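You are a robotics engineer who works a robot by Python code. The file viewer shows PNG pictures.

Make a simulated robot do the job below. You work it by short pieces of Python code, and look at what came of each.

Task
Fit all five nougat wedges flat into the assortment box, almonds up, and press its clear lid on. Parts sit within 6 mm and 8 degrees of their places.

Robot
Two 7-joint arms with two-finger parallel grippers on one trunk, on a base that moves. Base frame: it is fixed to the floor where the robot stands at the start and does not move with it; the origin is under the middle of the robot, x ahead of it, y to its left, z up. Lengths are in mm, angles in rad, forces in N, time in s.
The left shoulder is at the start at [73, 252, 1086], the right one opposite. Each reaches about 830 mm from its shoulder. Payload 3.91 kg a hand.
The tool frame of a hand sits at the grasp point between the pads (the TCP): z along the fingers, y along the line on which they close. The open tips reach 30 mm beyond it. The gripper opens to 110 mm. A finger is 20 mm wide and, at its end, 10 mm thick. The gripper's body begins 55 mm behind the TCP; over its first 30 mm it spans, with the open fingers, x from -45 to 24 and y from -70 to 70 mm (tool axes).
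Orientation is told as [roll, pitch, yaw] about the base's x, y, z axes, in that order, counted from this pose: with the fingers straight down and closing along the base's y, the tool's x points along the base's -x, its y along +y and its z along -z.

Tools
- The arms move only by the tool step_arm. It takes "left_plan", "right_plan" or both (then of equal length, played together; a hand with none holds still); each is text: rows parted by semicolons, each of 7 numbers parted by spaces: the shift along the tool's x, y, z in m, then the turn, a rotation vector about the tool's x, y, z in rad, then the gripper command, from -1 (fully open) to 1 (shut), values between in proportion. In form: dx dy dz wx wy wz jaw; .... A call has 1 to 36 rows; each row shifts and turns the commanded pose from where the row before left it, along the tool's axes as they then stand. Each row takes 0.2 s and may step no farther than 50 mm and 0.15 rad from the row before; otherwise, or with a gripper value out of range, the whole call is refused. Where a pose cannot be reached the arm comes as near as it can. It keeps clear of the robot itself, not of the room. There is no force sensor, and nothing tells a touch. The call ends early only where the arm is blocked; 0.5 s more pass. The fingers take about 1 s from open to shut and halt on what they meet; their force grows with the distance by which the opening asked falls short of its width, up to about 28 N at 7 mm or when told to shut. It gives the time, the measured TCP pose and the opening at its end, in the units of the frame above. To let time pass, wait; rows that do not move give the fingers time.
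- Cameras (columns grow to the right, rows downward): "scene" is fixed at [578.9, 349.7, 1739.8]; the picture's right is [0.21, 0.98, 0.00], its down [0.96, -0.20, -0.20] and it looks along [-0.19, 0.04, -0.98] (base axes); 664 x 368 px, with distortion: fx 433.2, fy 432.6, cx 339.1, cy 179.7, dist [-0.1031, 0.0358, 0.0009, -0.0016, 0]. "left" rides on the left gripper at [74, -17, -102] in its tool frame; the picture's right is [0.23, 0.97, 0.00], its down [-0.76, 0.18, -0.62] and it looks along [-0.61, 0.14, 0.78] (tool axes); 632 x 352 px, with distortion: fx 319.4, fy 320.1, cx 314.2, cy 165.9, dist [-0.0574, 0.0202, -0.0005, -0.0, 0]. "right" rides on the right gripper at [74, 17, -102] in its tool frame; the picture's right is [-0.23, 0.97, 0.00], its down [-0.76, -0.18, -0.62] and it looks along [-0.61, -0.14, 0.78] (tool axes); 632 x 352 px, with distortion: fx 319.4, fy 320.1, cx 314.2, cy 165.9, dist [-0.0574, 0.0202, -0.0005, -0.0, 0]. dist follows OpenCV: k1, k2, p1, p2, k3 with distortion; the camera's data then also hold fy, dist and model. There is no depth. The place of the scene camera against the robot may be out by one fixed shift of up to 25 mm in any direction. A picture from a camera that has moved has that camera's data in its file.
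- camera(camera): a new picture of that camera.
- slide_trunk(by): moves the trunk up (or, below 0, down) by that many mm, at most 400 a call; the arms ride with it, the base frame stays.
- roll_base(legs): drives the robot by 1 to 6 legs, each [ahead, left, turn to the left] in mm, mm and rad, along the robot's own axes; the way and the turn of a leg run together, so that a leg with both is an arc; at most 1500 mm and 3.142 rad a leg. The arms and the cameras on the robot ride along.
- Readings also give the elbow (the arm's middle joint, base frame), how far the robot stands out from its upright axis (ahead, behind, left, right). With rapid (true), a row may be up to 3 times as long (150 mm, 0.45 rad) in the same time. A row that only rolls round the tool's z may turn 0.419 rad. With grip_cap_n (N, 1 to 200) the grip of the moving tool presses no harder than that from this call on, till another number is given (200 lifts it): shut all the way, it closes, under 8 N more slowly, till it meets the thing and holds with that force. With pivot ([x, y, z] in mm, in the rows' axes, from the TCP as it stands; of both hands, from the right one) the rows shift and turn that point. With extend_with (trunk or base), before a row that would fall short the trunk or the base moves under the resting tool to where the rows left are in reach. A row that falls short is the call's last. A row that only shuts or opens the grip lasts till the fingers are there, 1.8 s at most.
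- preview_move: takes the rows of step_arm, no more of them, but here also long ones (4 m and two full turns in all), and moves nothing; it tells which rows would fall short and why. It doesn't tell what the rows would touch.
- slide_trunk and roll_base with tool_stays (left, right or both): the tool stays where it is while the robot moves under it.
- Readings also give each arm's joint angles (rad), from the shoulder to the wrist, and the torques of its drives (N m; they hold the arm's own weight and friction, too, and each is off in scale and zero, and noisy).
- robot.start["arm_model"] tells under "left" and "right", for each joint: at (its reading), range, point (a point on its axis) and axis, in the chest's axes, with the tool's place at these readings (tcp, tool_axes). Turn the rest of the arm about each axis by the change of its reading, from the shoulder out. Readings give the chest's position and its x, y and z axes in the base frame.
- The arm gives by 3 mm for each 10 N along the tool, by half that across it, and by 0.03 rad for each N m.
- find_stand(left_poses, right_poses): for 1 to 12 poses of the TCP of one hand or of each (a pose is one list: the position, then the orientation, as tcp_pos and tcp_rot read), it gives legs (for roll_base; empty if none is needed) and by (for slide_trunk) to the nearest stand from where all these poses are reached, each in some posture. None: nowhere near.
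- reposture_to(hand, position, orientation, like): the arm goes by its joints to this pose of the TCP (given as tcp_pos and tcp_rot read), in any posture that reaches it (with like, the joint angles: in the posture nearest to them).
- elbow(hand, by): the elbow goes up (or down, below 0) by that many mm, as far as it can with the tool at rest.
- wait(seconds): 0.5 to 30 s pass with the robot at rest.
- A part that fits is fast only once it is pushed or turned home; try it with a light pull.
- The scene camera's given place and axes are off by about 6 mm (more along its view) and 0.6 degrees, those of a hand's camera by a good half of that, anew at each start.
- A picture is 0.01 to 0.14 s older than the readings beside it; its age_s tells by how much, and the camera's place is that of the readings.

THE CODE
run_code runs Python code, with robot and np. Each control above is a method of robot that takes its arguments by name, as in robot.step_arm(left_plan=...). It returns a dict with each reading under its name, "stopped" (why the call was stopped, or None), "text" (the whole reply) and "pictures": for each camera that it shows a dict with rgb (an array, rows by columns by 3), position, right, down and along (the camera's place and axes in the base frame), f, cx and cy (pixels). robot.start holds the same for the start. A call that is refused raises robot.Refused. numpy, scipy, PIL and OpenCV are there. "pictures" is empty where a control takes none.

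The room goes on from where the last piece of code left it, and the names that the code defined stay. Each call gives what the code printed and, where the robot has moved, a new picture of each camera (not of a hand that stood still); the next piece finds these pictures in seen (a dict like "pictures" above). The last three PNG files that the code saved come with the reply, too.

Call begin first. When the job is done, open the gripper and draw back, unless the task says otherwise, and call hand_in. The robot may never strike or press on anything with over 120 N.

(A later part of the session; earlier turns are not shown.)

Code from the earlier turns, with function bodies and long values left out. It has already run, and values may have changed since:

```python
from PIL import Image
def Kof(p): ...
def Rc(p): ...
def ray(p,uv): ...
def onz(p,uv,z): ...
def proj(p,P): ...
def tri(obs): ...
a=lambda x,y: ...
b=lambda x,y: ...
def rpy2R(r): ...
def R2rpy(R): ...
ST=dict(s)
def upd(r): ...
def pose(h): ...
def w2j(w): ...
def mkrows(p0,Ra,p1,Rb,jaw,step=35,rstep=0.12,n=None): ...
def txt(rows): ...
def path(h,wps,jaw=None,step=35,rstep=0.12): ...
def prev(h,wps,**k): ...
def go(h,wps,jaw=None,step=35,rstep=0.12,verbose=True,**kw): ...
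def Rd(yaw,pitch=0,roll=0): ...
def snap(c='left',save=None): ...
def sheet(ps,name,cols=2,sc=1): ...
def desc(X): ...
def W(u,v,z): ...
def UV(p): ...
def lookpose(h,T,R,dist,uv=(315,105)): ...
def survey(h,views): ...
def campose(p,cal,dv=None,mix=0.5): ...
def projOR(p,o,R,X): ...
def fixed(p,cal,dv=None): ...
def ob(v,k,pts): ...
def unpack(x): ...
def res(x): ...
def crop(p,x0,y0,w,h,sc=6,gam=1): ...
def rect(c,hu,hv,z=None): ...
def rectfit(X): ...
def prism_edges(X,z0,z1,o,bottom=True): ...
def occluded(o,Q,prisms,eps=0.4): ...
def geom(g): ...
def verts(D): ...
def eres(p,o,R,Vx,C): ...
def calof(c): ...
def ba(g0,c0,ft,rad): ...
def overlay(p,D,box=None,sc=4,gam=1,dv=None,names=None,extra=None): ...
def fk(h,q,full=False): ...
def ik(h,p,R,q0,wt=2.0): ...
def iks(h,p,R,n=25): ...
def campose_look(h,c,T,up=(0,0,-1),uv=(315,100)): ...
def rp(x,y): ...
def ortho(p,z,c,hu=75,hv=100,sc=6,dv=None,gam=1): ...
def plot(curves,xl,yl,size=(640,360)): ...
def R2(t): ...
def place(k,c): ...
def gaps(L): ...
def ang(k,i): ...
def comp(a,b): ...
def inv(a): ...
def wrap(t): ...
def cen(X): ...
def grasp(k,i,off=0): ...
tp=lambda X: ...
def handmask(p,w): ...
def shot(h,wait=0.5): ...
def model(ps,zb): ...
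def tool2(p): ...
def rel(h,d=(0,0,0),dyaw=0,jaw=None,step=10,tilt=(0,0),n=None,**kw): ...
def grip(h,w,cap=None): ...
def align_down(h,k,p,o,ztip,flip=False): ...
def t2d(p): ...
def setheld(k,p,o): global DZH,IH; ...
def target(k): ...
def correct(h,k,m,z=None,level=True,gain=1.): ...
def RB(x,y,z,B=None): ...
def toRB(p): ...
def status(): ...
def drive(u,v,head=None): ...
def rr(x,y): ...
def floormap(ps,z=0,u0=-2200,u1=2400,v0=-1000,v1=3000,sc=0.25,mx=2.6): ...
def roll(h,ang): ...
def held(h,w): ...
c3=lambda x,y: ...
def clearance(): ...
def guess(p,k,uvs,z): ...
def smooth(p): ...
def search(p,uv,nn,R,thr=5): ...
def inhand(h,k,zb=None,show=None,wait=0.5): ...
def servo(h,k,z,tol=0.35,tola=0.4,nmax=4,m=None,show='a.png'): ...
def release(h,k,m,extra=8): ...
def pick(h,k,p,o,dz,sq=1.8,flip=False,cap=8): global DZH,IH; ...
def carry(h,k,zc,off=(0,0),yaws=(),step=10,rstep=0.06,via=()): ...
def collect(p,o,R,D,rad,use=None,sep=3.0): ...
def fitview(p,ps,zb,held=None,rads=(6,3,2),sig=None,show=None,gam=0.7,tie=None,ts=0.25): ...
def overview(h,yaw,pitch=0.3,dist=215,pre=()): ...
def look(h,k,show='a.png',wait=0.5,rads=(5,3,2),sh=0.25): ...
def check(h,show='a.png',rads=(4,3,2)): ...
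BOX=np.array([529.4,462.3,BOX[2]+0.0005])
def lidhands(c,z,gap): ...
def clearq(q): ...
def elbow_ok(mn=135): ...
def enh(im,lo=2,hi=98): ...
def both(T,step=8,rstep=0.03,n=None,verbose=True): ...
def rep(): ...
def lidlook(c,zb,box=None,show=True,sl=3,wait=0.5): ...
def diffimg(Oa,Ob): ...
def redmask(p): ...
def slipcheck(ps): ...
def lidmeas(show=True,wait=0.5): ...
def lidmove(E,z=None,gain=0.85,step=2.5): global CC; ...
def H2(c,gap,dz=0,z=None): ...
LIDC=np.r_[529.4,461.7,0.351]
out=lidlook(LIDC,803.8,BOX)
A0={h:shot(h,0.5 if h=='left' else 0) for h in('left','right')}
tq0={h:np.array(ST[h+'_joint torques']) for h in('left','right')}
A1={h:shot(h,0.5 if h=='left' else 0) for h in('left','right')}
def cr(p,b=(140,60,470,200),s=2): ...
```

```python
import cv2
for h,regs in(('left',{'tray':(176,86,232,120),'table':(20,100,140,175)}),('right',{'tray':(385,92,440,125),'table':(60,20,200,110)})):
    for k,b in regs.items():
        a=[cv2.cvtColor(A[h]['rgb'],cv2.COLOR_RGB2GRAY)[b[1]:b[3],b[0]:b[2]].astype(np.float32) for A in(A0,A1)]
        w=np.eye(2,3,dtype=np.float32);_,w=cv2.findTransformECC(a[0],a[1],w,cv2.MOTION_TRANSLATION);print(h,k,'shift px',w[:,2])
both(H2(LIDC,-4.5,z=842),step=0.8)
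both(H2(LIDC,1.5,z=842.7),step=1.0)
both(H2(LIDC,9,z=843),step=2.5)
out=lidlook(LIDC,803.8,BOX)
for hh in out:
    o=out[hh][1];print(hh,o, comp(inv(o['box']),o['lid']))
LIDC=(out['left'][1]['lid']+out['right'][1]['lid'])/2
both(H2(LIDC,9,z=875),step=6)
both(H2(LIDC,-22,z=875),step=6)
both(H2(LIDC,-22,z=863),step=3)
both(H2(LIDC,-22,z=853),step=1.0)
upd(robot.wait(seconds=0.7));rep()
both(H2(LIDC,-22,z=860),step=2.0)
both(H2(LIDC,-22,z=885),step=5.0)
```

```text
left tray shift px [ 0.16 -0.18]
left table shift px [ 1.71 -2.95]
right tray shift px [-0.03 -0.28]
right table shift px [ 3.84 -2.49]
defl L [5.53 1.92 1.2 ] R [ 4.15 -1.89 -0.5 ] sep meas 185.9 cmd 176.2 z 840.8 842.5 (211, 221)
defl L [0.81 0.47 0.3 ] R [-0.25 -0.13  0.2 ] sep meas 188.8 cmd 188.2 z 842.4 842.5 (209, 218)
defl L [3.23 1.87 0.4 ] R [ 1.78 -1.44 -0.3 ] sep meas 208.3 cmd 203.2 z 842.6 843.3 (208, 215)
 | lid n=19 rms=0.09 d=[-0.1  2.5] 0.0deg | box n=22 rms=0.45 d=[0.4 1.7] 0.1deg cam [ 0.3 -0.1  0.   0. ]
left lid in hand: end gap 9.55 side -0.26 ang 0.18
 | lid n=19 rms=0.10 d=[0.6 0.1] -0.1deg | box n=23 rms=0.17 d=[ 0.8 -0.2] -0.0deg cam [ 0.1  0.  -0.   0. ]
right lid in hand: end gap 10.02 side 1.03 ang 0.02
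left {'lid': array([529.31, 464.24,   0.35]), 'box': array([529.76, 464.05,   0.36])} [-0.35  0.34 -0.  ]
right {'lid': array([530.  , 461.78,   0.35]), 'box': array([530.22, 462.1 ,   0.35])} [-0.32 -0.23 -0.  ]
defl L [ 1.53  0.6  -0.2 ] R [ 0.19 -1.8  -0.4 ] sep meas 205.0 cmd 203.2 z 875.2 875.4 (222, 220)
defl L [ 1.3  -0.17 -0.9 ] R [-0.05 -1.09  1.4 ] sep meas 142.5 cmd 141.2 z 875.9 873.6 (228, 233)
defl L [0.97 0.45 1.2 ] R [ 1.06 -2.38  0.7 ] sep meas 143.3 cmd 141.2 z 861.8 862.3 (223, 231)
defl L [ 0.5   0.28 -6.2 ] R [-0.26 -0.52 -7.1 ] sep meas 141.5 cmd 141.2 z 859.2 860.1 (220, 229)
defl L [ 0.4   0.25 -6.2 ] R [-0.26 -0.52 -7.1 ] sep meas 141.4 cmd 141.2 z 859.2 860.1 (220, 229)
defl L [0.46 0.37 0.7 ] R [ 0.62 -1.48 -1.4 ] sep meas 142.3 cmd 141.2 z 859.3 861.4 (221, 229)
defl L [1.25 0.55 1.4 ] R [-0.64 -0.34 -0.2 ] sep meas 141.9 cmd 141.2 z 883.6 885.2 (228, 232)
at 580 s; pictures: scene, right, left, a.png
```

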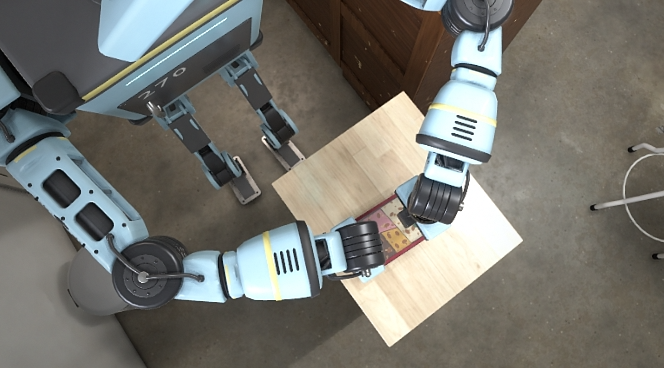

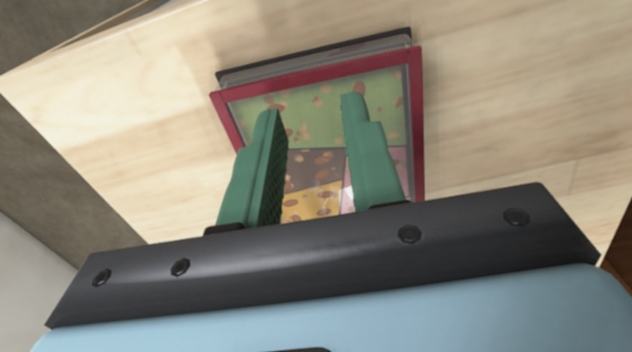

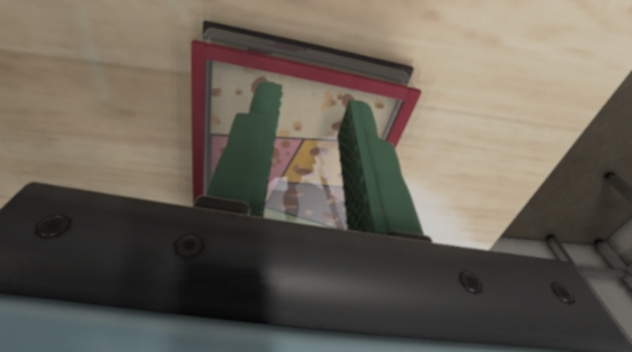

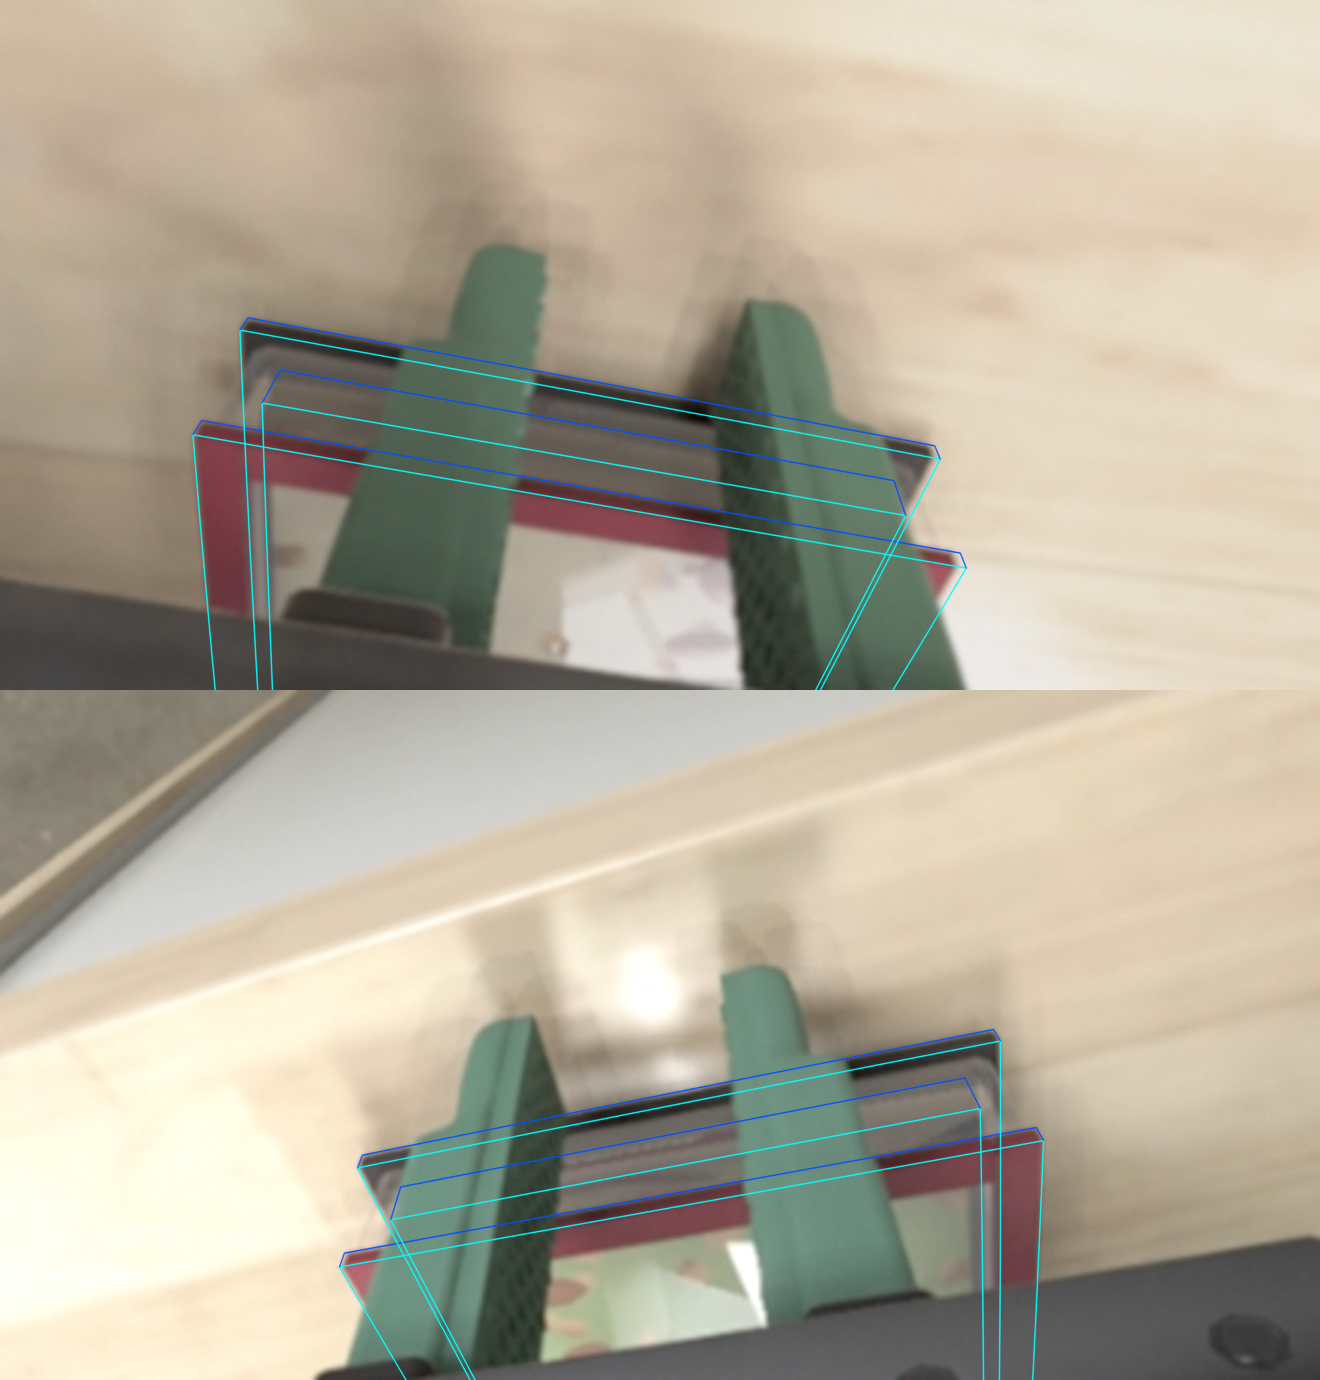

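```python
both(H2(LIDC,-10,z=950),step=12)
print(clearance())
both(H2(LIDC,20,z=1000),step=12)
for h in('left','right'): grip(h,110,30)
print(clearance(),ST['left_grip_width'],ST['right_grip_width'])
A={h:shot(h,0.5 if h=='left' else 0) for h in('left','right')}
Image.fromarray(np.vstack([cr(A[h],(150,0,450,170),4) for h in A])).save('a.png')
```

```text
defl L [ 1.01  0.7  -0.4 ] R [ 0.11 -0.26 -0.6 ] sep meas 166.4 cmd 165.2 z 950.4 950.6 (248, 237)
(248, 237)
defl L [-0.27  0.77  0.5 ] R [ 0.4  -2.18 -0.2 ] sep meas 225.4 cmd 225.2 z 999.5 1000.2 (263, 238)
grip 110.1 None
grip 110.1 None
(263, 238) 110.1 110.1
at 587 s; pictures: scene, right, left, a.png
```

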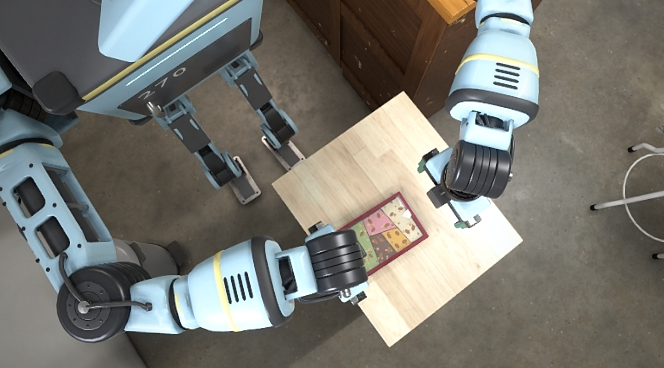

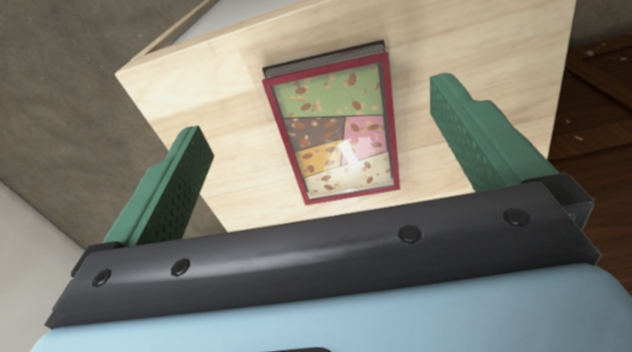

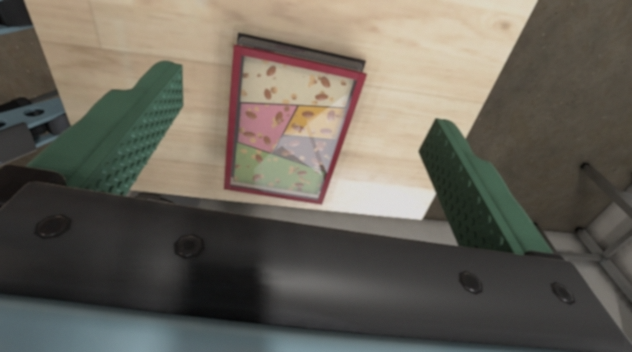

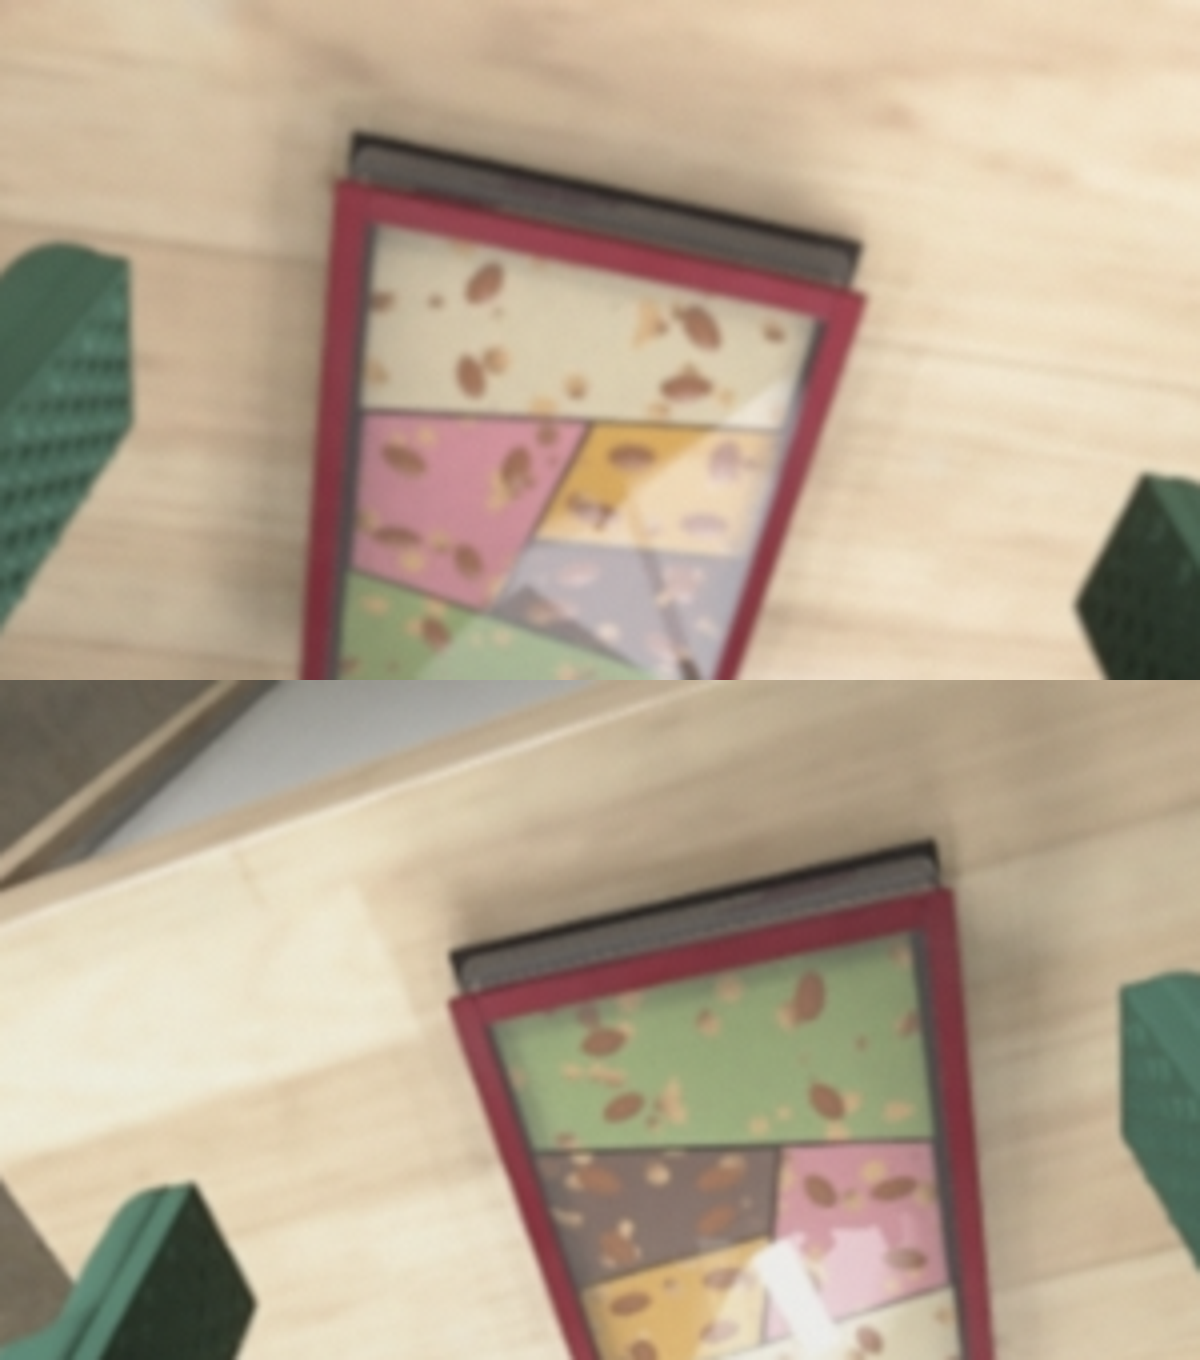

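```python
p,Q=pose('right');n=np.array([-np.sin(LIDC[2]),np.cos(LIDC[2]),0])
wps=[(p-n*90+np.array([0,0,15]),Q)]
tx=prev('right',wps);print(tx[:300])
if 'every row' in tx: go('right',wps,jaw=-1,step=20)
upd(robot.wait(seconds=2))
s=snap('scene')
Image.fromarray(s['rgb']).crop((300,160,470,310)).resize((1020,900),Image.BICUBIC).save('a.png')
print(pose('left')[0],pose('right')[0],clearance())
```

```text
every row is in reach
right at [ 600.1  272.8 1014.9] [0.0, -0.005, 1.92] err [-1.2  -0.37 -0.2 ] 0.002 w 110.1 t 588.0
[491.8 568.8 999.6] [ 600.1  273.1 1014.9] (263, 238)
at 590 s; pictures: scene, right, a.png
```

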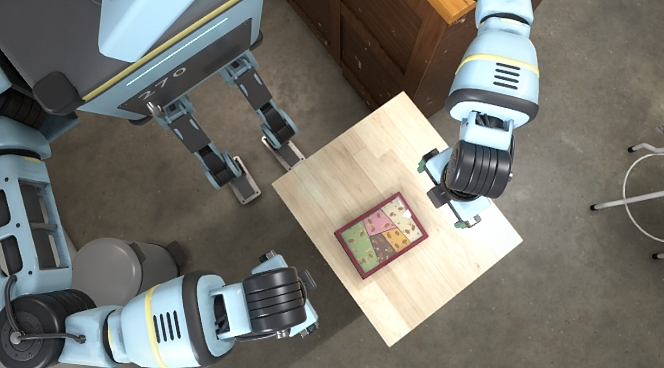

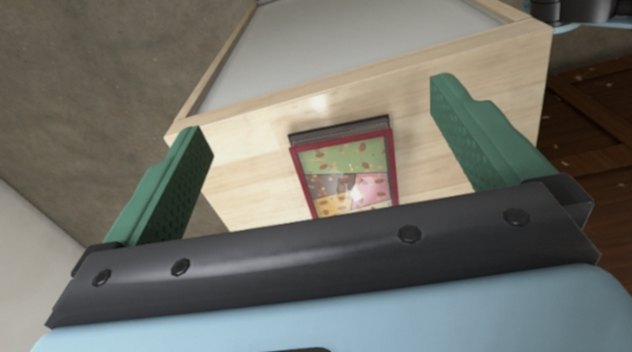

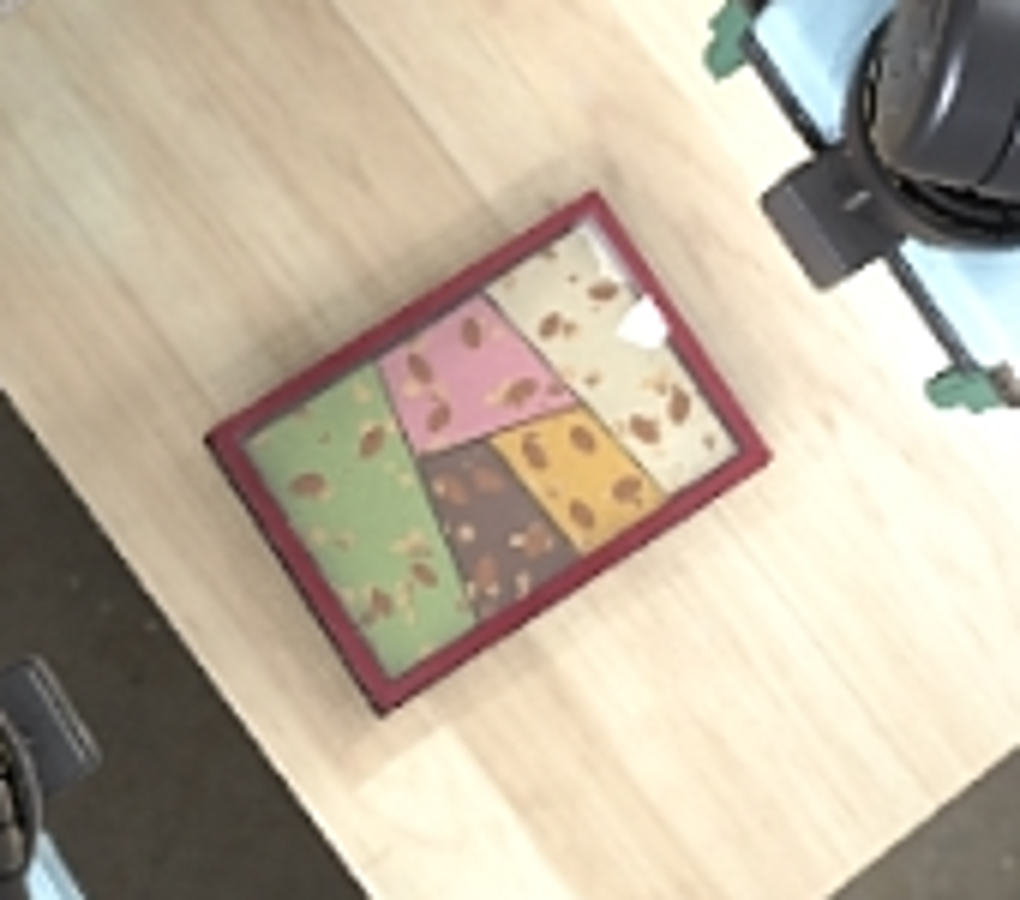

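Request:
hand_in()

```text
Handed in.
```

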